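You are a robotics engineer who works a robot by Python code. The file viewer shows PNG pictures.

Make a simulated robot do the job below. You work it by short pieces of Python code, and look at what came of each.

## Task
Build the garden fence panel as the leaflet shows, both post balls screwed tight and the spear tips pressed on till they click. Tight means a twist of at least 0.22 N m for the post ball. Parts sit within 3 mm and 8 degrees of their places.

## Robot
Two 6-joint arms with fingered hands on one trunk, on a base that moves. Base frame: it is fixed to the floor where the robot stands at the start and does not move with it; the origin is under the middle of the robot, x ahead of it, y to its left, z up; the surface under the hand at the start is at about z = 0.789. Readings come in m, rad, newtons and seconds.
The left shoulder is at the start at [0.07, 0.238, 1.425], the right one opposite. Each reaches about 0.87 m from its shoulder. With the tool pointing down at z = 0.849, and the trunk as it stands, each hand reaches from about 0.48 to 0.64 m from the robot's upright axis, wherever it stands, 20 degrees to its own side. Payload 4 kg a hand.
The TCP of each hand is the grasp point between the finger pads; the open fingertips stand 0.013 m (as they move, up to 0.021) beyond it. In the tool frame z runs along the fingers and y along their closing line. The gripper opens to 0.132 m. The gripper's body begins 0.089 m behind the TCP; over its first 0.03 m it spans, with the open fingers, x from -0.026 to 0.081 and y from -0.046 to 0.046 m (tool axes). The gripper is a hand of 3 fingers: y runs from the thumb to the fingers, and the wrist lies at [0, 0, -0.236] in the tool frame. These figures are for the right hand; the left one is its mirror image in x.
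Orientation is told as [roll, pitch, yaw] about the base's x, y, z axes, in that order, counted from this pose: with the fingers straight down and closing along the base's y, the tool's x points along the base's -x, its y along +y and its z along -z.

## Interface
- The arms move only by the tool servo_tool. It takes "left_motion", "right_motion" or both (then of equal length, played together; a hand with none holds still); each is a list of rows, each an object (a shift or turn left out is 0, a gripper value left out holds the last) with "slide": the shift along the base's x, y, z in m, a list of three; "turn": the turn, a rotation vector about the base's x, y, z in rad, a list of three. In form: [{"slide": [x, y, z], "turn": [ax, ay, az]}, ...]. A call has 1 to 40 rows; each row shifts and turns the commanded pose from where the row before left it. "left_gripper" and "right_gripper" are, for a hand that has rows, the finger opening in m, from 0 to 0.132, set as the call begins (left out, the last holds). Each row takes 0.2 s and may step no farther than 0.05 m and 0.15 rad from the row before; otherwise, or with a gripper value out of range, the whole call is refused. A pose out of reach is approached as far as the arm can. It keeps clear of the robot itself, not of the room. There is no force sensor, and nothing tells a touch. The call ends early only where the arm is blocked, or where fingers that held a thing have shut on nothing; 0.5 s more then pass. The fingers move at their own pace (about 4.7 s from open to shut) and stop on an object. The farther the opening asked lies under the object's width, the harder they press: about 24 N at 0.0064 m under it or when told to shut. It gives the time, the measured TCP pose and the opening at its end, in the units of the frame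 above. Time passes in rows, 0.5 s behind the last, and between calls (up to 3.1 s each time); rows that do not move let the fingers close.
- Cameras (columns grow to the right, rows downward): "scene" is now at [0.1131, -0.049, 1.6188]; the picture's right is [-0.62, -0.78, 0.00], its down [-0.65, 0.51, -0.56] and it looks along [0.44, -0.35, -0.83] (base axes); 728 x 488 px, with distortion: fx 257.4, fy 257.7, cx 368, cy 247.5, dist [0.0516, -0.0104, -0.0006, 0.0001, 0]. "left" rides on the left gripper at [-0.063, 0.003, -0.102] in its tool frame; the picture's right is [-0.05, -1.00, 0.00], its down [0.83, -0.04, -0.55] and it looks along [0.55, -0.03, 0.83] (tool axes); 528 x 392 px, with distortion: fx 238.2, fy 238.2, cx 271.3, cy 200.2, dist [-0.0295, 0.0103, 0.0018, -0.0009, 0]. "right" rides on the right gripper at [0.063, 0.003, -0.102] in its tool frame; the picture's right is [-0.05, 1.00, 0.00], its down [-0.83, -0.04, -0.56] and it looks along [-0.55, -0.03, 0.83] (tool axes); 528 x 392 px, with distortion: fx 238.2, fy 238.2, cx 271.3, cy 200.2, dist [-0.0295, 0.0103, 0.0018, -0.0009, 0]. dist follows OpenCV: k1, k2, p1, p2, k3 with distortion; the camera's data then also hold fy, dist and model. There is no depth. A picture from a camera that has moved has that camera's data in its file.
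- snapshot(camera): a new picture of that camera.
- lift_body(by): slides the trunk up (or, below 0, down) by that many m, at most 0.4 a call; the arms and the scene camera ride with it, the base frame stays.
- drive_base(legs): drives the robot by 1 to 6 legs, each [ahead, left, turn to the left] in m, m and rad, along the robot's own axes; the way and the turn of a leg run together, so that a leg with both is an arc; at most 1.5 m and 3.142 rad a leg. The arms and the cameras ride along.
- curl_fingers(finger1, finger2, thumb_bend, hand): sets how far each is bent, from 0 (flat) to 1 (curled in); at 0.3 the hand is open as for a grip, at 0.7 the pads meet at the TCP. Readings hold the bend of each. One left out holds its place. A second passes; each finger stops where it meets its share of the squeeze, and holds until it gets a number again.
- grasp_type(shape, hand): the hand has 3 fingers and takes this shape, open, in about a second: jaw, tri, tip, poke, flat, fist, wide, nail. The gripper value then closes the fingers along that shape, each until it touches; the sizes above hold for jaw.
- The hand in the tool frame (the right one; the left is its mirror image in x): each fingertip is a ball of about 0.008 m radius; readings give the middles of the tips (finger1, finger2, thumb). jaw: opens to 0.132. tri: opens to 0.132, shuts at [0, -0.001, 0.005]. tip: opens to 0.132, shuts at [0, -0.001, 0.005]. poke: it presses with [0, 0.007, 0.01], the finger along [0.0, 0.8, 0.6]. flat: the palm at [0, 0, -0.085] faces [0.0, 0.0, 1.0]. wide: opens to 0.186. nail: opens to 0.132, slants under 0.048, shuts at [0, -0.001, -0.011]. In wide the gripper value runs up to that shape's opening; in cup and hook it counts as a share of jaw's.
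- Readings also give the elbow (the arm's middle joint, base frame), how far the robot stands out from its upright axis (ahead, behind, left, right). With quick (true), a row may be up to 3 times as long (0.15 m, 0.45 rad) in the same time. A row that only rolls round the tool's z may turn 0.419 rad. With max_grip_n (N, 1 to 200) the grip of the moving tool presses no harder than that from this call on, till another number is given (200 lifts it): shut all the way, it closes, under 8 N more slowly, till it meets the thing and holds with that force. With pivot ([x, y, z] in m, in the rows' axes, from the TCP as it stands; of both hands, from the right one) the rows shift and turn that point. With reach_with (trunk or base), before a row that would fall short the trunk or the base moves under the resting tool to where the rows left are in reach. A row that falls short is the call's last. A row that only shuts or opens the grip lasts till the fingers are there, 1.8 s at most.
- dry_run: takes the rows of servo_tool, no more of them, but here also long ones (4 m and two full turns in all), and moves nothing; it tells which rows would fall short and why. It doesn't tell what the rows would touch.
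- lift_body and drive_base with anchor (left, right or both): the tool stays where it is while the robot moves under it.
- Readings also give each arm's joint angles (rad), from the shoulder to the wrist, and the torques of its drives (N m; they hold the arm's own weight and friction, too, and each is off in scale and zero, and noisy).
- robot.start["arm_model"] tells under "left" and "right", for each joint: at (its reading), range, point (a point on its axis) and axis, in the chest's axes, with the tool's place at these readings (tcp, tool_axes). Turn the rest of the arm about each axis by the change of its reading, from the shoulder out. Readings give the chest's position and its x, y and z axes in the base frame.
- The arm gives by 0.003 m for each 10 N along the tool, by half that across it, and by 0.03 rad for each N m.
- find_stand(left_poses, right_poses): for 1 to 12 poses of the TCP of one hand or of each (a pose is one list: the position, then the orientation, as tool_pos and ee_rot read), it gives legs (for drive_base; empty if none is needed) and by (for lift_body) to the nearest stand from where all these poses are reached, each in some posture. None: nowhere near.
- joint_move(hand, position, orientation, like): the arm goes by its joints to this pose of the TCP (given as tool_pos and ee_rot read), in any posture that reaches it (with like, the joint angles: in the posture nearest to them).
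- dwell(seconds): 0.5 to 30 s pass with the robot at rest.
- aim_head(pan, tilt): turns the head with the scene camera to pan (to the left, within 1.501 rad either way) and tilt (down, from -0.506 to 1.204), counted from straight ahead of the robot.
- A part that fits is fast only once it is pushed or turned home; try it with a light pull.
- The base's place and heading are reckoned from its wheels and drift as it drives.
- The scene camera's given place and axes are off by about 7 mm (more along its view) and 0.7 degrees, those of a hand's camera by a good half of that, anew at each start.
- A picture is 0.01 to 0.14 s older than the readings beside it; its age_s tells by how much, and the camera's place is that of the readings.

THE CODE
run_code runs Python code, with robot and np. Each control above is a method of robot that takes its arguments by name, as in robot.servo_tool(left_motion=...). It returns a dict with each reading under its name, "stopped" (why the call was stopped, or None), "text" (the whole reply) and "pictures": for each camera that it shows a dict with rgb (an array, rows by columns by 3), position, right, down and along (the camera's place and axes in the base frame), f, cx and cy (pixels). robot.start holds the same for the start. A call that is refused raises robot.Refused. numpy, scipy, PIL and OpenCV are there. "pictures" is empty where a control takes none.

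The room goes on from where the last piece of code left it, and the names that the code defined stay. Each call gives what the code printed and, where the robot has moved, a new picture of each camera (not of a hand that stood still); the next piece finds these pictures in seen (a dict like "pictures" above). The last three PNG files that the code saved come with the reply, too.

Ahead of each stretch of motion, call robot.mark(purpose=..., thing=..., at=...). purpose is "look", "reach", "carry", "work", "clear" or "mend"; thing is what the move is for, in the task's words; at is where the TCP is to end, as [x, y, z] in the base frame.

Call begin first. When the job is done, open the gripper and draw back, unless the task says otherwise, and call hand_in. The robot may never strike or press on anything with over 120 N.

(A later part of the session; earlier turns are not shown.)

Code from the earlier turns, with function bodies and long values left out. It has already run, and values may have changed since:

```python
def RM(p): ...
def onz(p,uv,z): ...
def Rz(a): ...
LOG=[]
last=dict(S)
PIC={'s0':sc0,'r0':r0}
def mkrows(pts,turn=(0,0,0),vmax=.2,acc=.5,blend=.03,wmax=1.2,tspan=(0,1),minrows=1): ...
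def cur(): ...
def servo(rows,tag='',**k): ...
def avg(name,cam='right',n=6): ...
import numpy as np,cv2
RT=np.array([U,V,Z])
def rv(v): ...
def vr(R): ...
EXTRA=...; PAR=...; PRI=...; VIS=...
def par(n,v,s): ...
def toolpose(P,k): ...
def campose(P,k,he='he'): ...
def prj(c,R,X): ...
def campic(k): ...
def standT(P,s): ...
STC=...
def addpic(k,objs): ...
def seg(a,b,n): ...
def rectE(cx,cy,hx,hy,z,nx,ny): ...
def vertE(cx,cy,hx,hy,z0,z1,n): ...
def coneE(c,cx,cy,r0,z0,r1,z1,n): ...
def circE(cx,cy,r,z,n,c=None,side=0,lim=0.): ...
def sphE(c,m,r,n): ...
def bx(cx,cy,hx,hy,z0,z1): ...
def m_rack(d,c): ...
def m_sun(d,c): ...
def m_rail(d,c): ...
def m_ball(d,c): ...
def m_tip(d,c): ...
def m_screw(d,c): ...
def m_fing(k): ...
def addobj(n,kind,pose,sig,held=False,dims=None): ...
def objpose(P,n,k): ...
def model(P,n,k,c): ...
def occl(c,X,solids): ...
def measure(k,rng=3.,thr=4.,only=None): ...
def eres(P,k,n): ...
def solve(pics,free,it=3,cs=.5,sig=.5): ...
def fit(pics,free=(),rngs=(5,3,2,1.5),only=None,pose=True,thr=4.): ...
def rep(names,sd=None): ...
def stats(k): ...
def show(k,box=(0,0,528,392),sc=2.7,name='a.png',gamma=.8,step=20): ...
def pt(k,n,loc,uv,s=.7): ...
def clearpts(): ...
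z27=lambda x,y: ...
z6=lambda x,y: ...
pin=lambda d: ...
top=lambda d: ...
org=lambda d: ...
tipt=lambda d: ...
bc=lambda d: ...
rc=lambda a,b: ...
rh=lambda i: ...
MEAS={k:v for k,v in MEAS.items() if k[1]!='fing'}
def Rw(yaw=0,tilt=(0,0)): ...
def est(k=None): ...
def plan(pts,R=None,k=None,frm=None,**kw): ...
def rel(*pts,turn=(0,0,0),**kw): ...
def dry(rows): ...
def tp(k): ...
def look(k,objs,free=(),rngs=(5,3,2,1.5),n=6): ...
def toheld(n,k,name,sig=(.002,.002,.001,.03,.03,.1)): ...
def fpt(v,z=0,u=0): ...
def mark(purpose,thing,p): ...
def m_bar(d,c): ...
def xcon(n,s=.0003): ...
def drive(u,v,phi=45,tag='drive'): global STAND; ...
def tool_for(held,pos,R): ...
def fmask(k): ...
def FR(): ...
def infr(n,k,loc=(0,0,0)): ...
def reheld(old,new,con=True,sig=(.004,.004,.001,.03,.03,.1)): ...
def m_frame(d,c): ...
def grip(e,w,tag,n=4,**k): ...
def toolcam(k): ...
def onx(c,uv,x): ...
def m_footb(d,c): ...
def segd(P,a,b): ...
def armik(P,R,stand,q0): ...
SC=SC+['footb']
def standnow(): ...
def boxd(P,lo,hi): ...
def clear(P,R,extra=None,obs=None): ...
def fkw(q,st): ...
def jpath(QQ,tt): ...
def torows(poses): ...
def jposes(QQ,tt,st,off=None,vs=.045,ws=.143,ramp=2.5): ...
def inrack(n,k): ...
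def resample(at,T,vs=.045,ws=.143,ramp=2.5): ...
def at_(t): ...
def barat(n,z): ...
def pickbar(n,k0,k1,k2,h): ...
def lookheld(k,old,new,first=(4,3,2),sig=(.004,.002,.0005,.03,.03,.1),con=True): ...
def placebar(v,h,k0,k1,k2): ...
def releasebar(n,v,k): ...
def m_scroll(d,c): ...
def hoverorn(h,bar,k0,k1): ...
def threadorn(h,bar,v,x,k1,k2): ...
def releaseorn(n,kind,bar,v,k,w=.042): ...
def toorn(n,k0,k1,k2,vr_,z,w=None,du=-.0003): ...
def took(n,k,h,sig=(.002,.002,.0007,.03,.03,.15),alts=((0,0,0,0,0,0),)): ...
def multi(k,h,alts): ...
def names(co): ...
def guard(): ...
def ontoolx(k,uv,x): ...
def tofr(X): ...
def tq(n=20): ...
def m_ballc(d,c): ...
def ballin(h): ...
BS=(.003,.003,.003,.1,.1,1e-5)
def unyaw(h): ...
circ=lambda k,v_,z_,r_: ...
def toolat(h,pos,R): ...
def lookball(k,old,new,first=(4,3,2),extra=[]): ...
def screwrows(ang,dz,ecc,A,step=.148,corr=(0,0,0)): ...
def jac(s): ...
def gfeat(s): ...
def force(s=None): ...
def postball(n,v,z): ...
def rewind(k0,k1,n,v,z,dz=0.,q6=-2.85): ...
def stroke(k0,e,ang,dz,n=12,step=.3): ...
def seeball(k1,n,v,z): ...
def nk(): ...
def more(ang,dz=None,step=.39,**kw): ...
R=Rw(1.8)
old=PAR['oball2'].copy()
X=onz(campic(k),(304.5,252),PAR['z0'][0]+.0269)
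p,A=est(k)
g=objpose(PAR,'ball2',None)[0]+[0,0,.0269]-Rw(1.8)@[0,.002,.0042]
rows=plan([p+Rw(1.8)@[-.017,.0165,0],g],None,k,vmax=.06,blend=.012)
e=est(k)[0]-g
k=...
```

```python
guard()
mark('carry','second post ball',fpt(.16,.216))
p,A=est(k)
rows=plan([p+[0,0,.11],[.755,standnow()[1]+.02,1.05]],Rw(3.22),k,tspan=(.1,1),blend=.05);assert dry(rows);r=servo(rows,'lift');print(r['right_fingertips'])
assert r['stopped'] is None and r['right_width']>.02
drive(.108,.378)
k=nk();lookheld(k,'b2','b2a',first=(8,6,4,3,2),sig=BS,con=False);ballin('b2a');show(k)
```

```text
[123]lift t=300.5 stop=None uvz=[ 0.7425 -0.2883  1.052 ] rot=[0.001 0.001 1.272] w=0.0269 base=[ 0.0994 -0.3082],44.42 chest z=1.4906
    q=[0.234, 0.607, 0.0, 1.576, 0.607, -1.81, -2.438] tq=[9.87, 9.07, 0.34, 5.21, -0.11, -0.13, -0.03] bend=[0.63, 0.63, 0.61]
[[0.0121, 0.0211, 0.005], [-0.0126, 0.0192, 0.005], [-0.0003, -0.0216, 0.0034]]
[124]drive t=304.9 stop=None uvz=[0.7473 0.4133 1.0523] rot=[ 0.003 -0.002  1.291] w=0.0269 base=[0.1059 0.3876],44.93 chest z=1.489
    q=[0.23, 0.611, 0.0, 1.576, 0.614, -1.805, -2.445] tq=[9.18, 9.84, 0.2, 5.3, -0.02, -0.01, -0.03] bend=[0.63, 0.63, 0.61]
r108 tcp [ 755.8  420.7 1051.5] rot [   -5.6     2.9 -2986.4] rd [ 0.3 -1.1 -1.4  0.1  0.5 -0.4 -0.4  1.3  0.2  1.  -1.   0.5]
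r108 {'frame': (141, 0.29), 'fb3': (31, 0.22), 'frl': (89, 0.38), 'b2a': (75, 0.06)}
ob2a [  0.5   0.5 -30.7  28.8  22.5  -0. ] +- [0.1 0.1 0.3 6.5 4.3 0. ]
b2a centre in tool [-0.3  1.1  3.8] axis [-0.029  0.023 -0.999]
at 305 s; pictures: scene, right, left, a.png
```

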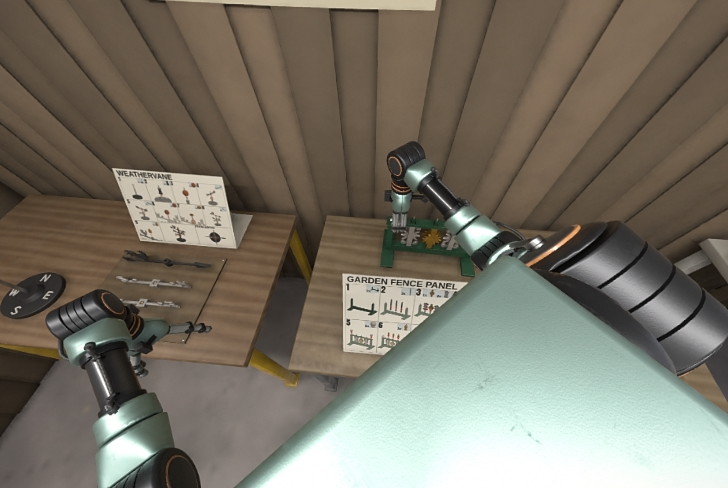

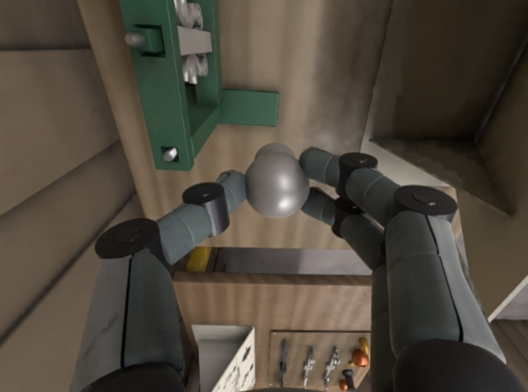

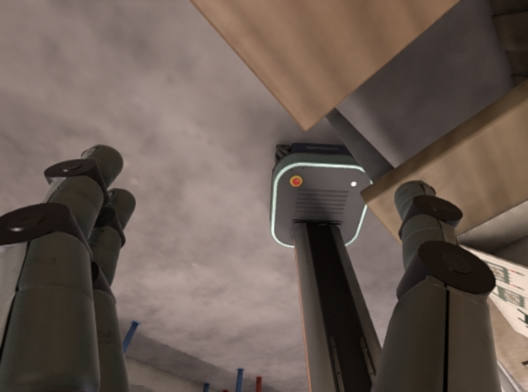

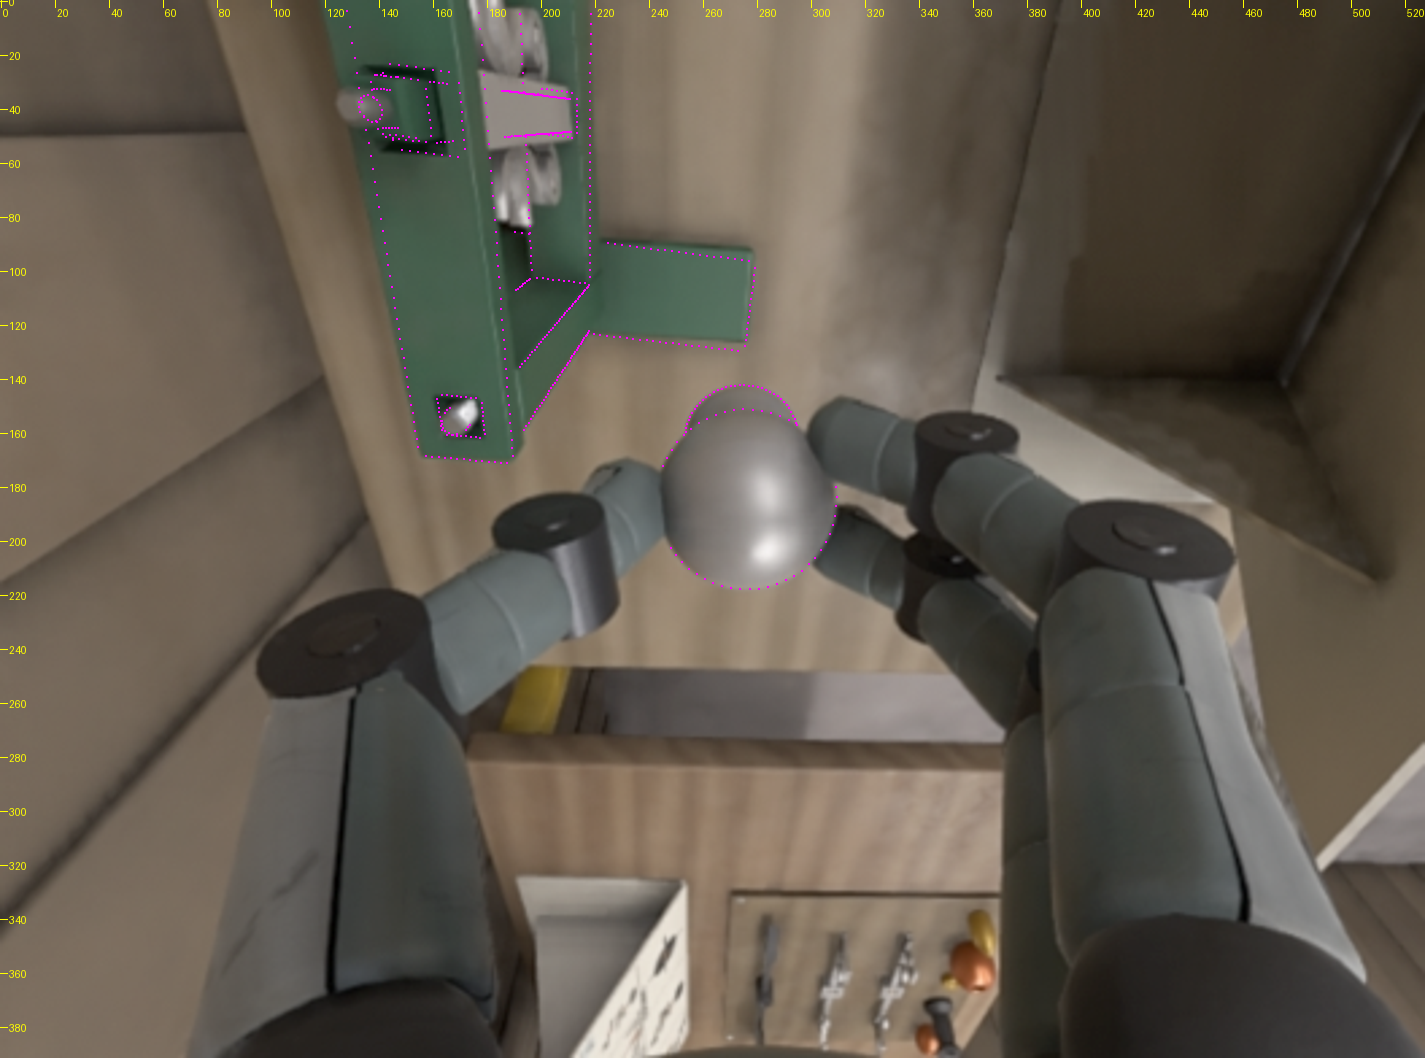

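```python
guard()
print([n for n in PAR if k in n],[n for n in EXTRA if k in str(n)],max(STC),STC[max(STC)],[(n,np.round(PAR[n]*1000,1)) for n in PAR if n.startswith('S')][-5:],PRI['S%d'%max(STC)])
for n in PAR:
    if k in n: print(n,PAR[n],PRI.get(n))
```

```text
['Tr108'] ['rdr108'] 21 [0.7473 0.4133 0.    ] [('S17', array([ 5.3, 17. ,  4.4])), ('S18', array([ 8.9, 14.7,  4.2])), ('S19', array([ 6.8, 13.1,  2.7])), ('S20', array([11. , 12.1,  0.9])), ('S21', array([ 8.3,  8.1, 60.2]))] (array([0.0102, 0.0121, 0.0009]), array([0.02, 0.02, 0.03]))
Tr108 [0.7558 0.4207 1.0515 0.0001 0.0006 0.0598] (array([0.7576, 0.4254, 1.0523, 0.    , 0.    , 0.0009]), array([1., 1., 1., 1., 1., 1.]))
at 305 s; pictures: none, as the robot has not moved
```

```python
guard()
def relock(k,objs,grid=(-.004,0,.004)):
    S='S%d'%PIC[k]['stand'];out=[];vis=VIS[k];VIS[k]=list(objs)
    for du in grid:
        for dv in grid:
            PAR['T'+k]=PRI['T'+k][0]+[du,dv,0,0,0,0];PAR[S]=PRI[S][0]+[du,dv,0]
            fit([k],rngs=(3,2,1.5));sc=sum(np.exp(-(eres(PAR,k,n)/.6)**2).sum() for n in objs if (k,n) in MEAS);out.append((sc,PAR['T'+k].copy(),PAR[S].copy()))
    print(np.round([o[0] for o in out]));_,PAR['T'+k],PAR[S]=max(out,key=lambda o:o[0]);VIS[k]=vis;fit([k],rngs=(2,1.5));tp(k);stats(k)
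relock(k,SC);show(k,(100,0,340,230),5)
```

```text
[165. 265. 138.  75. 129. 121. 100. 130.  85.]
r108 tcp [ 754.4  425.2 1051.2] rot [   -4.1     1.4 -3041.2] rd [ 0.4 -1.2 -1.9 -0.8 -0.4 -0.4 -0.4  1.4 -0.2  0.  -2.   0.4]
r108 {'frame': (174, 0.24), 'fb3': (46, 0.24), 'frl': (149, 0.27), 'b2a': (75, 0.07)}
at 305 s; pictures: a.png
```

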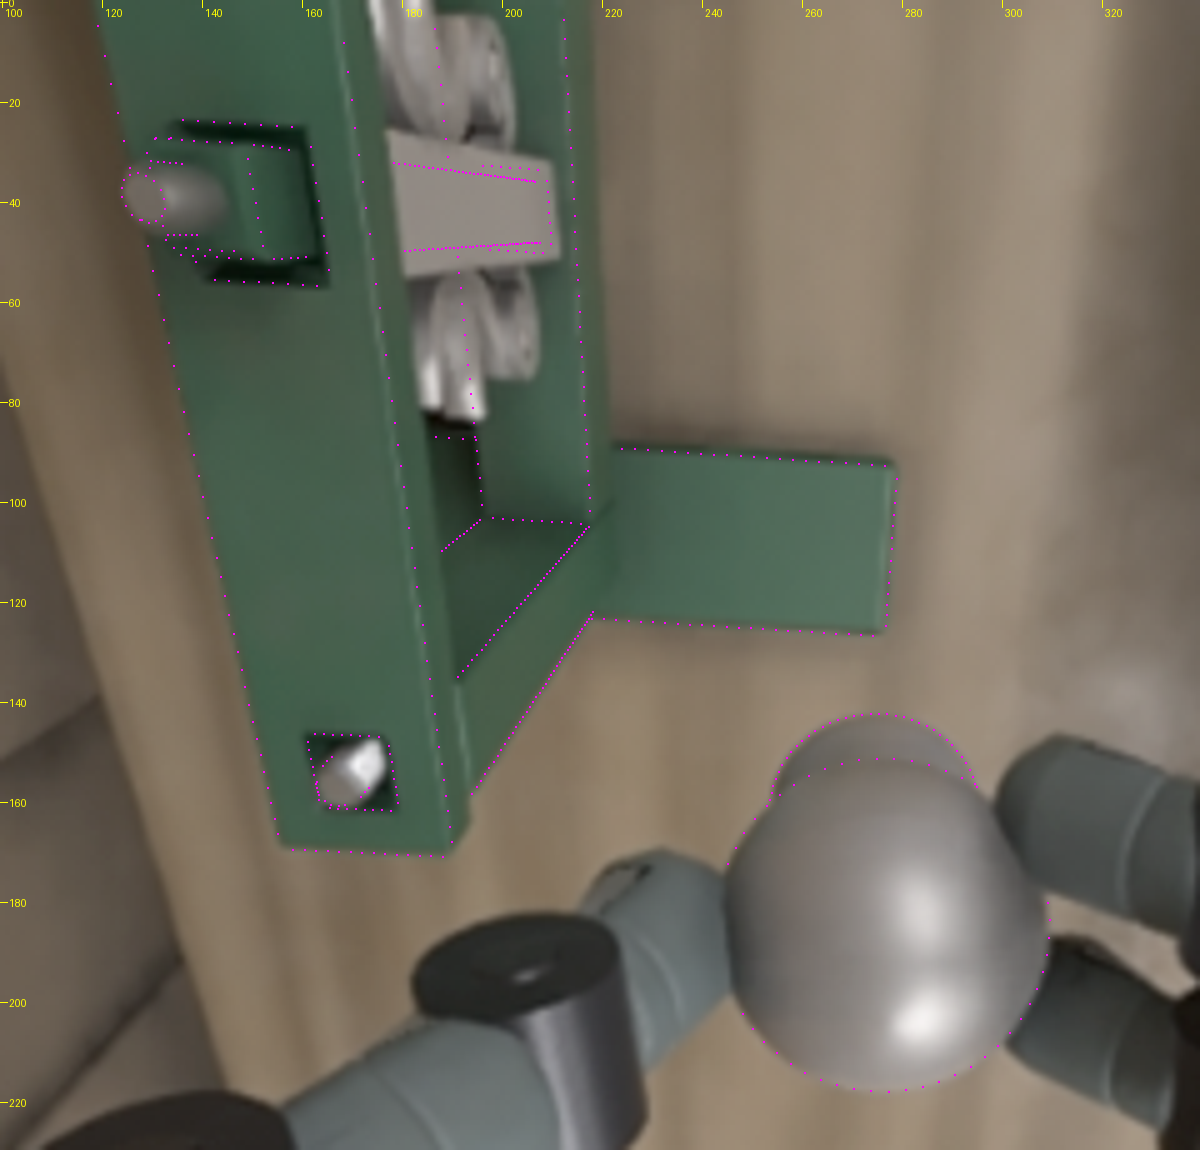

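```python
guard()
R=Rw(3.33);p=toolat('b2a',fpt(.1608,.1925),R)
rows=plan([p+[0,0,.02],p],R,k,vmax=.1,blend=.015,tspan=(0,.7));assert dry(rows);r=servo(rows,'hover ball2');print(r['right_fingertips']);force()
k=nk();x,c=lookball(k,'b2a','b2b');show(k)
```

```text
[125]hover ball2 t=306.6 stop=None uvz=[0.8323 0.4327 1.014 ] rot=[ 0.006 -0.003  1.38 ] w=0.0269 base=[0.1059 0.3877],44.93 chest z=1.4893
    q=[0.555, 0.499, 0.0, 1.004, 0.424, -1.616, -2.798] tq=[13.05, 7.8, 0.21, 6.31, -0.2, 0.03, -0.07] bend=[0.63, 0.63, 0.61]
[[0.0121, 0.0211, 0.005], [-0.0126, 0.0192, 0.005], [-0.0003, -0.0216, 0.0034]]
hand pushes uvz N [ 0.4 -0.1  0.4] twist z Nm 0.013 dtq [ 0.35 -1.02  0.52 -0.16  0.04 -0.01]
r109 tcp [ 839.1  444.9 1013.4] rot [   -8.8     3.3 -2952. ] rd [ 0.6 -0.8 -1.  -0.2 -0.3 -0.9 -0.7  0.9 -0.2  0.1 -0.5  1. ]
r109 {'frame': (91, 0.19), 'fb3': (16, 0.57), 'frl': (72, 0.24), 'b2b': (75, 0.1)}
b2b centre in tool [-0.1  1.1  3.7] axis [-0.03   0.026 -0.999]
b2b r109 in frame mm [ -0.3 159.2 193. ] rot [   34.3   -36.6 -2947.4]
b2b r109 in frame mm [ -1.  159.8 219.9] rot [   34.3   -36.6 -2947.4]
at 307 s; pictures: scene, right, a.png
```

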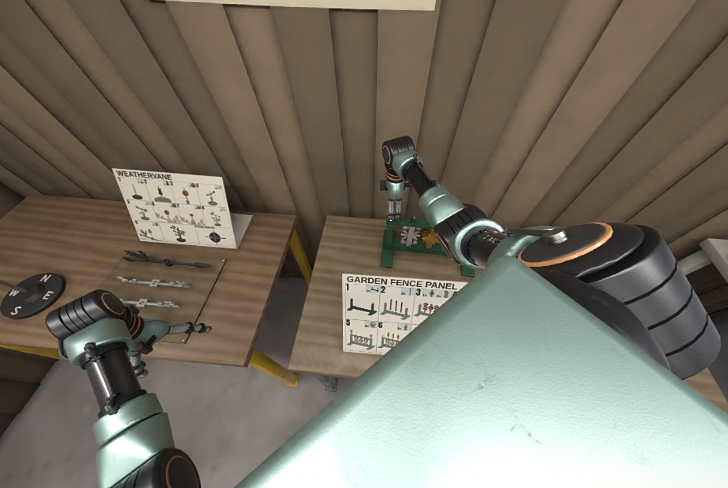

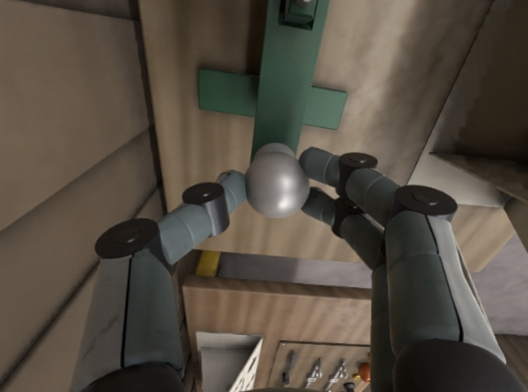

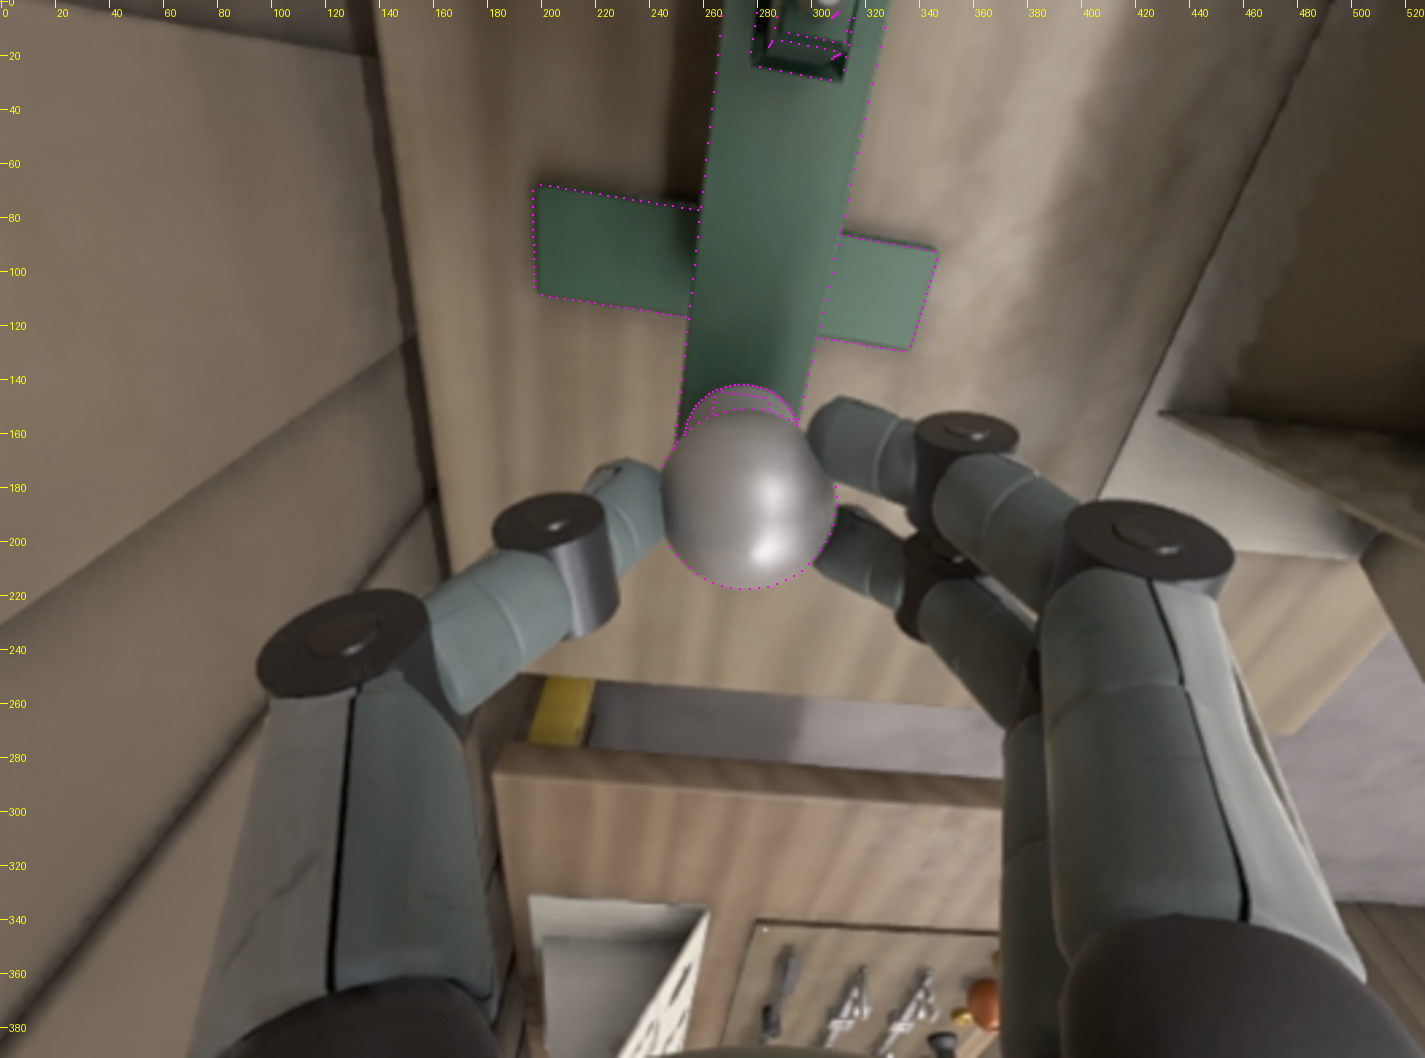

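```python
guard()
rows=rel([.0005,-.0001,-.0073],turn=(.008,0,0),vmax=.015);assert dry(rows);r=servo(rows,'ball on stud');print(r['right_fingertips']);force()
k=nk();x,c=lookball(k,'b2b','b2c');show(k,(190,110,370,250),6,'b.png')
```

```text
[126]ball on stud t=307.6 stop=None uvz=[0.833  0.4326 1.0072] rot=[-0.001 -0.013  1.378] w=0.027 base=[0.1059 0.3876],44.93 chest z=1.4898
    q=[0.553, 0.497, 0.0, 0.986, 0.429, -1.588, -2.805] tq=[13.92, 7.85, 0.32, 5.66, -0.21, 0.47, -0.09] bend=[0.63, 0.63, 0.61]
[[0.0121, 0.0211, 0.005], [-0.0126, 0.0192, 0.005], [-0.0003, -0.0216, 0.0034]]
hand pushes uvz N [ 2.   0.7 -0.2] twist z Nm 0.028 dtq [ 1.23 -0.99 -0.13 -0.18  0.47 -0.03]
r110 tcp [ 839.6  444.3 1006.8] rot [    0.5    18.5 -2952. ] rd [ 1.4 -1.  -0.6 -0.5 -0.5  0.2 -1.7  1.2 -0.2 -0.2 -0.6 -0.1]
r110 {'frame': (89, 0.19), 'fb3': (16, 0.65), 'frl': (72, 0.3), 'b2c': (76, 0.07)}
b2c centre in tool [0.  1.2 3.6] axis [-0.016  0.003 -1.   ]
b2c r110 in frame mm [ -0.5 159.  186.5] rot [    7.7    -4.9 -2948. ]
b2c r110 in frame mm [ -0.6 159.  213.4] rot [    7.7    -4.9 -2948. ]
at 308 s; pictures: scene, right, b.png
```

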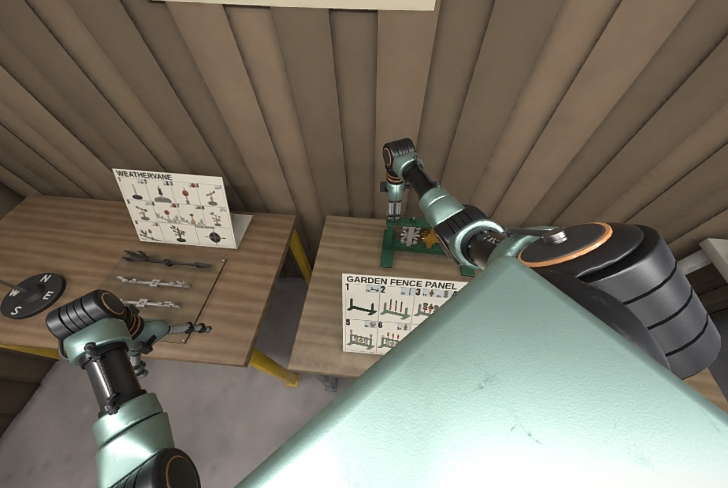

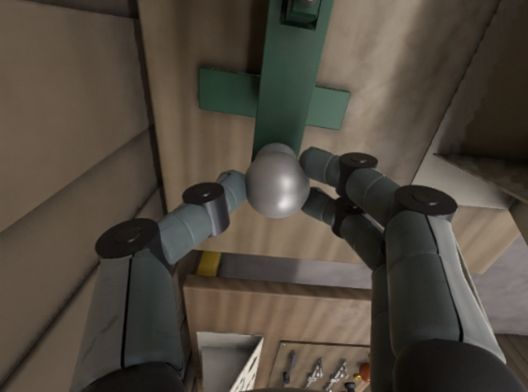

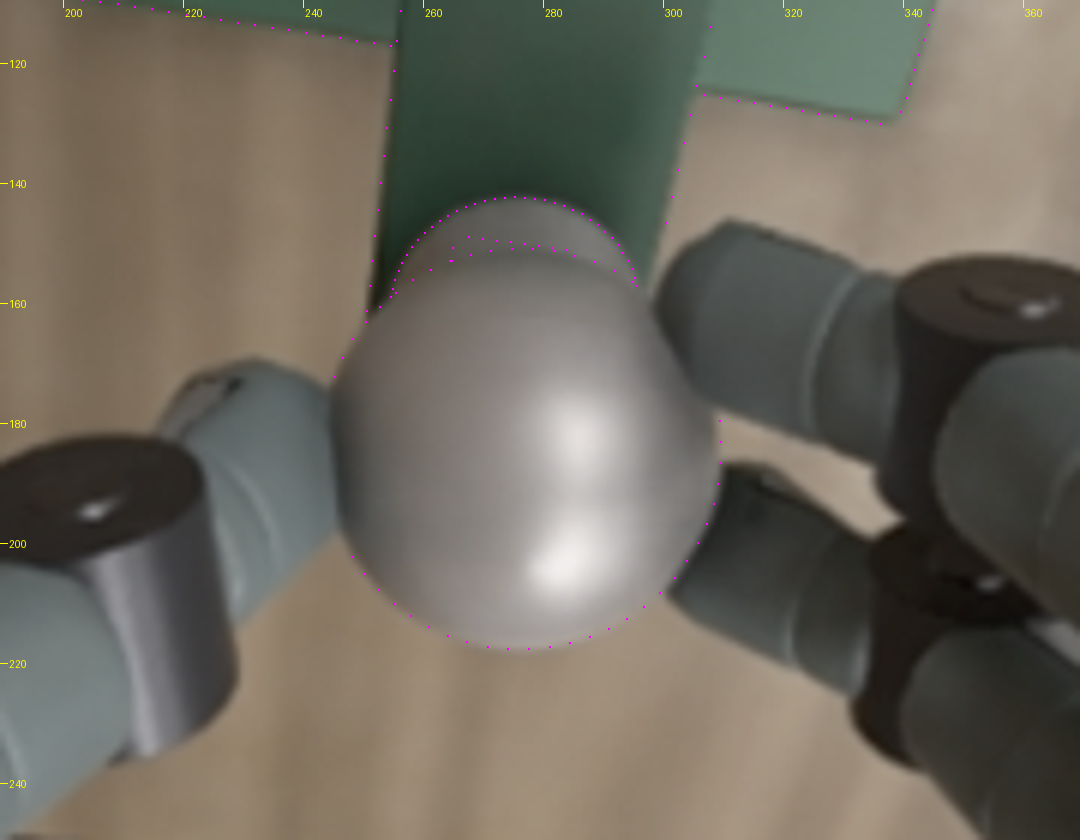

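```python
guard()
mark('work','second post ball',fpt(.16,.211))
A=est(k)[1]
rows=screwrows(-.28,-.001,(0,.0014),A,step=.14,corr=(-.0006,0,0))
for r_w in rows: r_w['turn']=(np.array(r_w['turn'])+RT.T@[0,-.004,0]).tolist()
rows+=screwrows(-5.4,-.0016,(.0001,.0016),Rz(-.28)@A,step=.27);assert dry(rows);r=servo(rows,'screw');print(r['right_fingertips']);f=force()
k=nk();x,c=lookball(k,'b2c','b2d')
rows=rel([0,0,.0045],vmax=.02);r=servo(rows,'light pull');print(r['right_fingertips']);f=force()
k=nk();x,c=lookball(k,'b2d','b2e');show(k)
```

```text
[127]screw t=312.5 stop=None uvz=[0.8324 0.4319 1.0055] rot=[-0.007 -0.003  1.981] w=0.0271 base=[0.1059 0.3877],44.93 chest z=1.4889
    q=[0.546, 0.496, 0.0, 0.997, 0.422, -1.588, 2.883] tq=[10.2, 4.46, 0.28, 4.34, 1.02, -0.53, -0.04] bend=[0.63, 0.63, 0.61]
[[0.0121, 0.0211, 0.005], [-0.0126, 0.0192, 0.005], [0.0009, -0.0221, 0.0039]]
hand pushes uvz N [-4.2  2.9 -4.4] twist z Nm -0.024 dtq [-2.42 -4.43 -1.49  1.06 -0.54  0.02]
r111 tcp [ 839.5  445.3 1006. ] rot [    6.8     6.  -2355. ] rd [ 0.6 -0.   0.8 -0.6 -0.2 -0.9 -0.8  0.1  0.5 -1.  -0.7  1. ]
r111 {'frame': (126, 0.12), 'fb3': (61, 0.19), 'frl': (88, 0.24), 'b2d': (65, 0.1)}
b2d centre in tool [0.1 0.9 3.6] axis [-0.015 -0.003 -1.   ]
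b2d r111 in frame mm [  0.2 159.5 185.7] rot [   10.9   -12.5 -2350.9]
b2d r111 in frame mm [ -0.1 159.6 212.6] rot [   10.9   -12.5 -2350.9]
[128]light pull t=313.0 stop=None uvz=[0.8325 0.432  1.006 ] rot=[-0.002 -0.005  1.981] w=0.0273 base=[0.1059 0.3877],44.93 chest z=1.4886
    q=[0.546, 0.496, 0.0, 1.0, 0.424, -1.595, 2.885] tq=[12.9, 6.48, 0.29, 6.81, 0.77, -0.46, 0.02] bend=[0.63, 0.63, 0.61]
[[0.0121, 0.0211, 0.005], [-0.0126, 0.0192, 0.005], [0.0009, -0.0221, 0.0039]]
hand pushes uvz N [-3.5  2.1  1.8] twist z Nm -0.08 dtq [ 0.28 -2.41  0.99  0.81 -0.46  0.08]
r112 tcp [ 839.7  445.4 1006.5] rot [    1.3     7.5 -2354.8] rd [ 0.5  0.4  0.8  0.8 -0.7 -0.9 -0.6 -0.5  0.6 -2.3 -0.5  1. ]
r112 {'frame': (129, 0.17), 'fb3': (58, 0.15), 'frl': (89, 0.26), 'b2e': (63, 0.09)}
b2e centre in tool [-0.1  1.   4.1] axis [-0.019  0.    -1.   ]
b2e r112 in frame mm [  0.2 159.5 185.6] rot [   11.2   -14.8 -2350.7]
b2e r112 in frame mm [ -0.1 159.7 212.5] rot [   11.2   -14.8 -2350.7]
at 313 s; pictures: scene, right, a.png
```

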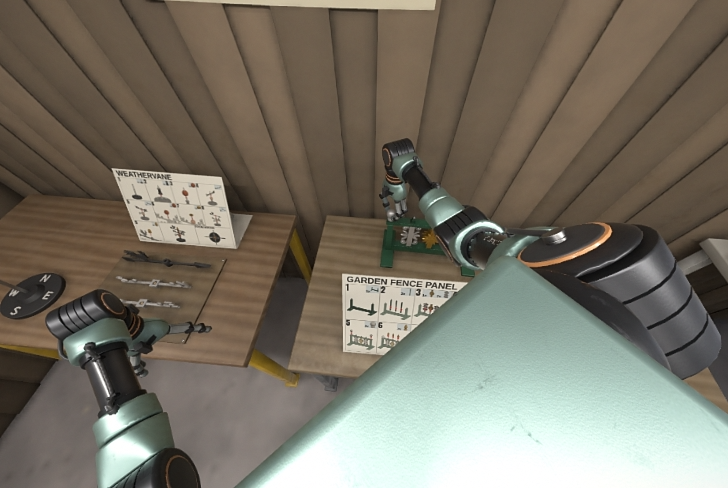

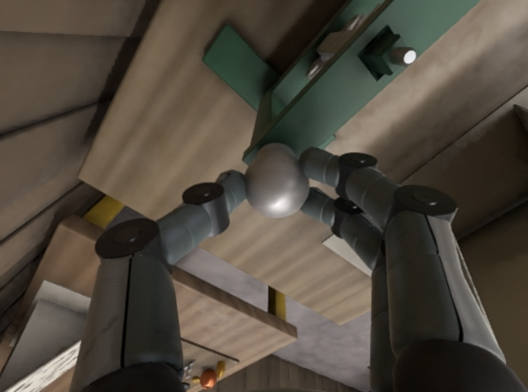

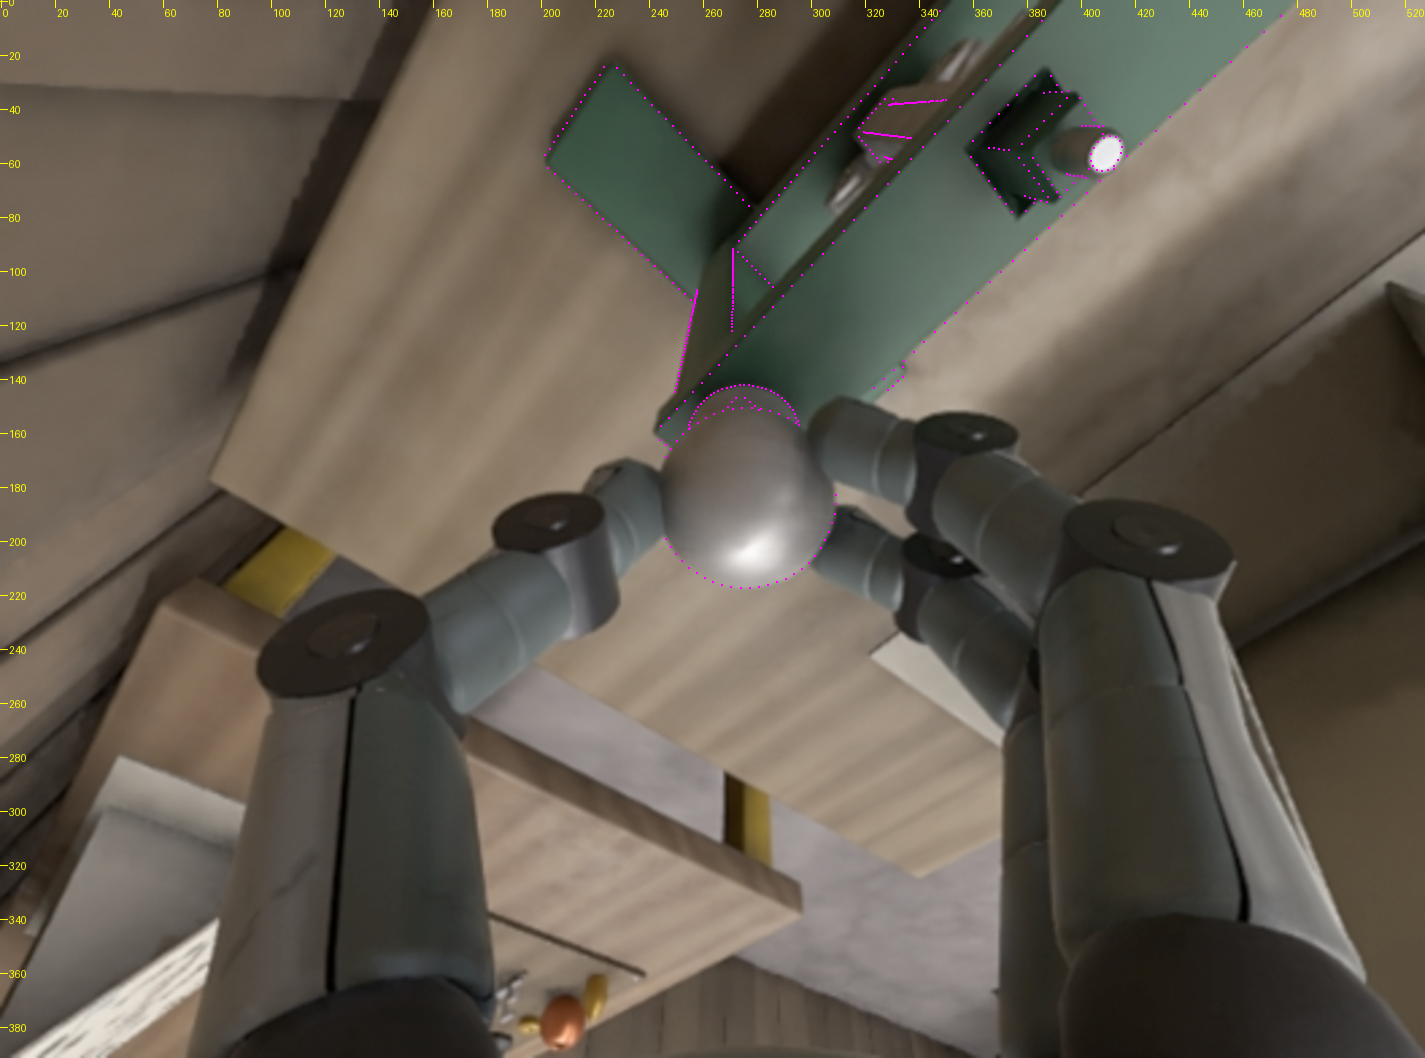

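```python
guard()
ECC=(.0002,.0018)
k1=nk();z,e=rewind(k,k1,'pb2',.16,.1856,dz=-.0015);k=k1
for it in range(4):
    assert np.abs(e).max()<.004
    f=stroke(k,(e-[-.0002,-.0007,0])*.55,2.88-last['right_joint angles'][6],-.0011,step=.39)
    k=nk();z=seeball(k,'pb2',.16,z-.0011)
    if abs(f[3])>.15 or last['stopped']: break
    k1=nk();z,e=rewind(k,k1,'pb2',.16,z);k=k1
show(k,(190,110,370,250),6,'b.png')
```

```text
[129]rewind t=316.9 stop=None uvz=[0.8326 0.4338 1.0057] rot=[-0.005 -0.008  1.435] w=0.0422 base=[0.1059 0.3877],44.93 chest z=1.4891
    q=[0.543, 0.496, 0.0, 1.0, 0.424, -1.588, -2.852] tq=[12.6, 8.47, 0.32, 5.79, 0.01, -0.05, -0.06] bend=[0.57, 0.57, 0.57]
r113 tcp [ 839.2  446.  1006.3] rot [    4.5     8.8 -2903.1] rd [-0.5 -1.5  1.1 -2.4  0.6 -0.2  0.5  1.7  0.7 -1.5 -0.4  0.2]
r113 {'frame': (91, 0.39), 'fb3': (14, 0.33), 'frl': (74, 0.45), 'fing': (57, 0.31), 'pb2': (87, 0.35)}
r113 tcp [ 838.8  445.7 1005.8] rot [    5.5    10.6 -2898.9] rd [-0.4 -1.4  0.1 -1.2  0.1 -0.2  0.5  1.6 -0.2 -0.3 -0.9  0.2]
r113 {'frame': (87, 0.2), 'fb3': (14, 0.49), 'frl': (73, 0.28), 'fing': (57, 0.31), 'pb2': (84, 0.18)}
pb2 None in frame mm [ -0.4 159.5 185.3] rot [-2.2 -4.4  4.1]
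tcp error [-1.9  0.1 -0.2]
[130]screw t=322.0 stop=None uvz=[0.8321 0.4346 1.005 ] rot=[-0.01  -0.011  1.982] w=0.0255 base=[0.1059 0.3877],44.93 chest z=1.4891
    q=[0.548, 0.497, 0.0, 0.986, 0.433, -1.581, 2.876] tq=[11.74, 8.97, 0.21, 4.98, -0.64, -0.03, -0.04] bend=[0.62, 0.63, 0.62]
[[0.0122, 0.0206, 0.0051], [-0.012, 0.0198, 0.0053], [-0.0002, -0.0214, 0.0031]]
hand pushes uvz N [ 1.1 -2.  -1.6] twist z Nm -0.021 dtq [-0.89  0.05 -0.84 -0.61 -0.03  0.02]
r114 tcp [ 839.7  446.5 1005.6] rot [    5.9    15.2 -2351.2] rd [ 1.4 -1.3  0.9 -1.9 -0.4 -0.2 -1.7  1.5  1.6 -0.1 -0.2  0.2]
r114 {'frame': (149, 0.19), 'fb3': (65, 0.25), 'frl': (92, 0.24), 'pb2': (64, 0.33)}
r114 tcp [ 839.7  446.4 1005.4] rot [    6.1    15.7 -2351.3] rd [ 1.4 -1.2  0.7 -1.5 -0.4 -0.2 -1.7  1.4  1.4  0.3 -0.2  0.2]
pb2 None in frame mm [  0.1 159.6 184.7] rot [-0.3 -3.   4.1]
centre in tool [0.5 1.5 3.9]
[131]rewind t=327.0 stop=None uvz=[0.8321 0.4334 1.0052] rot=[-0.01  -0.007  1.43 ] w=0.0421 base=[0.1059 0.3877],44.93 chest z=1.4891
    q=[0.541, 0.497, 0.0, 1.0, 0.426, -1.58, -2.848] tq=[13.2, 8.1, 0.46, 5.99, -0.02, -0.14, 0.0] bend=[0.57, 0.57, 0.57]
r115 tcp [ 840.2  445.5 1005.8] rot [   13.9    10.9 -2906.2] rd [ 0.9 -1.5  0.9 -0.6 -0.5 -0.3 -1.1  1.7  1.  -1.2 -0.5  0.4]
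r115 {'frame': (87, 0.19), 'fb3': (14, 0.47), 'frl': (75, 0.37), 'fing': (57, 0.55), 'pb2': (87, 0.31)}
r115 tcp [ 839.9  445.3 1005.4] rot [   14.6    12.1 -2903.6] rd [ 0.9 -1.4  0.3  0.2 -0.8 -0.3 -1.1  1.6  0.4 -0.4 -0.9  0.4]
r115 {'frame': (84, 0.15), 'fb3': (14, 0.48), 'frl': (74, 0.29), 'fing': (57, 0.55), 'pb2': (84, 0.16)}
pb2 None in frame mm [ -0.3 159.6 184.7] rot [-2.3 -3.   4.1]
tcp error [-0.8 -0.3 -0.1]
[132]screw t=332.0 stop=None uvz=[0.8325 0.4334 1.0036] rot=[-0.013 -0.009  1.986] w=0.0254 base=[0.1059 0.3877],44.93 chest z=1.4891
    q=[0.545, 0.497, 0.0, 0.988, 0.433, -1.576, 2.875] tq=[11.34, 9.31, 0.09, 4.33, -0.46, -0.42, -0.02] bend=[0.62, 0.62, 0.63]
[[0.0124, 0.0209, 0.0048], [-0.0114, 0.0209, 0.0051], [0.0, -0.0209, 0.0042]]
hand pushes uvz N [-0.7 -2.3 -1.1] twist z Nm -0.046 dtq [-1.26  0.38 -1.49 -0.43 -0.43  0.04]
r116 tcp [ 840.   446.5 1004.1] rot [    9.3    14.6 -2348.1] rd [ 1.1 -0.4  0.8 -2.   0.4 -0.9 -1.3  0.5  1.8 -1.1 -0.8  1. ]
r116 {'frame': (153, 0.23), 'fb3': (67, 0.21), 'frl': (92, 0.24), 'pb2': (67, 0.35)}
r116 tcp [ 839.9  446.4 1003.7] rot [    9.7    15.5 -2349.4] rd [ 1.1 -0.4  0.2 -1.3  0.3 -0.9 -1.3  0.4  1.2 -0.4 -0.8  1. ]
pb2 None in frame mm [  0.1 159.6 183.6] rot [-0.3 -2.8  4.1]
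centre in tool [0.3 1.6 3.4]
[133]rewind t=336.9 stop=None uvz=[0.8347 0.4316 1.0042] rot=[-0.006 -0.011  1.429] w=0.0427 base=[0.1059 0.3877],44.93 chest z=1.4891
    q=[0.546, 0.497, 0.0, 0.986, 0.428, -1.578, -2.852] tq=[12.84, 7.75, 0.22, 5.95, -0.11, 0.03, -0.07] bend=[0.57, 0.57, 0.57]
r117 tcp [ 840.9  444.2 1004.7] rot [    6.8    13.9 -2908.9] rd [-0.1 -0.8  0.8 -1.9 -0.2 -1.4  0.1  0.9  2.  -2.4  0.3  1.4]
r117 {'frame': (90, 0.35), 'fb3': (17, 0.41), 'frl': (81, 0.41), 'fing': (56, 0.38), 'pb2': (92, 0.36)}
r117 tcp [ 840.5  444.  1003.9] rot [    8.4    15.6 -2905.7] rd [-0.  -0.7 -0.4 -0.7 -1.1 -1.4  0.   0.8  0.8 -1.3 -0.5  1.4]
r117 {'frame': (88, 0.18), 'fb3': (18, 0.46), 'frl': (76, 0.26), 'fing': (56, 0.38), 'pb2': (89, 0.17)}
pb2 None in frame mm [ -0.4 159.5 183.1] rot [-1.1 -3.4  4.1]
tcp error [-0.2 -1.6  0.1]
[134]screw t=342.0 stop=None uvz=[0.8331 0.4332 1.0028] rot=[-0.012 -0.011  1.977] w=0.0268 base=[0.1059 0.3876],44.93 chest z=1.4891
    q=[0.545, 0.496, 0.0, 0.984, 0.433, -1.573, 2.882] tq=[12.12, 7.96, 0.23, 4.65, -0.04, -0.72, -0.04] bend=[0.63, 0.62, 0.62]
[[0.0121, 0.0203, 0.0053], [-0.0122, 0.0208, 0.0051], [-0.0004, -0.0222, 0.004]]
hand pushes uvz N [-2.7 -1.3  1. ] twist z Nm -0.026 dtq [-0.48 -0.96 -1.17 -0.01 -0.73  0.02]
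r118 tcp [ 840.4  445.5 1002.6] rot [    9.     15.8 -2352.4] rd [ 1.2 -1.2 -0.4 -1.9 -1.  -0.9 -1.4  1.4  0.5 -0.1  0.3  0.9]
r118 {'frame': (146, 0.28), 'fb3': (61, 0.18), 'frl': (91, 0.22), 'pb2': (63, 0.36)}
r118 tcp [ 840.4  445.5 1002.5] rot [    9.2    16.1 -2352.3] rd [ 1.2 -1.2 -0.5 -1.6 -1.  -0.9 -1.4  1.4  0.4  0.2  0.2  0.9]
pb2 None in frame mm [  0.1 159.6 182.5] rot [-0.8 -2.5  4.1]
centre in tool [-0.6  1.3  3.2]
[135]rewind t=346.8 stop=None uvz=[0.8333 0.4328 1.0023] rot=[-0.007 -0.009  1.429] w=0.0434 base=[0.1059 0.3877],44.93 chest z=1.4891
    q=[0.548, 0.496, 0.0, 0.981, 0.428, -1.574, -2.857] tq=[12.43, 8.58, 0.38, 5.59, -0.01, -0.04, -0.1] bend=[0.57, 0.57, 0.57]
r119 tcp [ 841.   444.9 1003.2] rot [    6.2    13.3 -2906.5] rd [ 1.5 -0.9  1.5 -0.8  1.4  0.8 -1.8  1.1  1.2 -2.7 -0.7 -0.6]
r119 {'frame': (87, 0.26), 'fb3': (16, 0.37), 'frl': (73, 0.54), 'fing': (55, 0.47), 'pb2': (91, 0.32)}
r119 tcp [ 840.6  444.6 1002.5] rot [    7.4    15.3 -2903. ] rd [ 1.6 -0.8  0.3  0.6  0.8  0.8 -1.8  0.9  0.  -1.3 -1.3 -0.6]
r119 {'frame': (87, 0.19), 'fb3': (17, 0.47), 'frl': (72, 0.27), 'fing': (55, 0.47), 'pb2': (89, 0.16)}
pb2 None in frame mm [ -0.4 159.5 182. ] rot [-1.2 -3.5  4.1]
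tcp error [-0.1 -1.  -0.3]
[136]screw t=352.1 stop=None uvz=[0.8324 0.4357 1.0015] rot=[-0.006 -0.011  1.976] w=0.0266 base=[0.1059 0.3877],44.93 chest z=1.489
    q=[0.559, 0.49, 0.0, 0.962, 0.424, -1.571, 2.876] tq=[12.57, 7.82, 0.44, 5.21, -0.23, 0.12, -0.08] bend=[0.62, 0.62, 0.62]
[[0.0118, 0.0211, 0.0057], [-0.0127, 0.0208, 0.0056], [0.0012, -0.0215, 0.0046]]
hand pushes uvz N [ 0.8 -0.2 -1.4] twist z Nm 0.019 dtq [-0.16 -0.99 -0.62 -0.2   0.12 -0.02]
r120 tcp [ 840.3  446.6 1001.7] rot [    2.     14.1 -2359.4] rd [ 1.4 -1.9  0.4 -1.1 -0.7 -0.8 -1.6  2.2 -0.3 -1.9  0.8  0.8]
r120 {'frame': (149, 0.26), 'fb3': (63, 0.23), 'frl': (90, 0.25), 'pb2': (66, 0.35)}
r120 tcp [ 840.2  446.5 1001.5] rot [    2.6    14.5 -2359.5] rd [ 1.4 -1.8  0.1 -0.7 -1.  -0.8 -1.6  2.1 -0.6 -1.5  0.5  0.8]
pb2 None in frame mm [  0.1 159.6 181.3] rot [ 0.2 -2.2  4.1]
centre in tool [0.2 1.9 3.5]
[137]rewind t=356.8 stop=None uvz=[0.8326 0.4333 1.0007] rot=[-0.01  -0.011  1.42 ] w=0.043 base=[0.1059 0.3877],44.93 chest z=1.489
    q=[0.545, 0.492, 0.0, 0.983, 0.422, -1.566, -2.847] tq=[12.76, 8.04, 0.52, 5.3, -0.08, -0.06, -0.07] bend=[0.57, 0.57, 0.57]
r121 tcp [ 840.2  446.1 1001. ] rot [   12.8    15.2 -2913.3] rd [ 0.2 -0.2  0.5 -1.6 -0.2  0.7 -0.3  0.3  2.1 -2.4 -0.  -0.7]
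r121 {'frame': (86, 0.28), 'fb3': (13, 0.43), 'frl': (68, 0.47), 'fing': (56, 0.25), 'pb2': (88, 0.33)}
r121 tcp [ 839.8  445.8 1000.3] rot [   14.1    17.1 -2910.5] rd [ 0.3 -0.1 -0.6 -0.3 -0.9  0.7 -0.3  0.1  1.1 -1.2 -0.7 -0.6]
r121 {'frame': (86, 0.15), 'fb3': (13, 0.61), 'frl': (70, 0.26), 'fing': (56, 0.25), 'pb2': (89, 0.17)}
pb2 None in frame mm [ -0.4 159.5 180.8] rot [-1.5 -2.4  4.1]
tcp error [-0.9  0.2 -1.2]
at 357 s; pictures: scene, right, b.png
```

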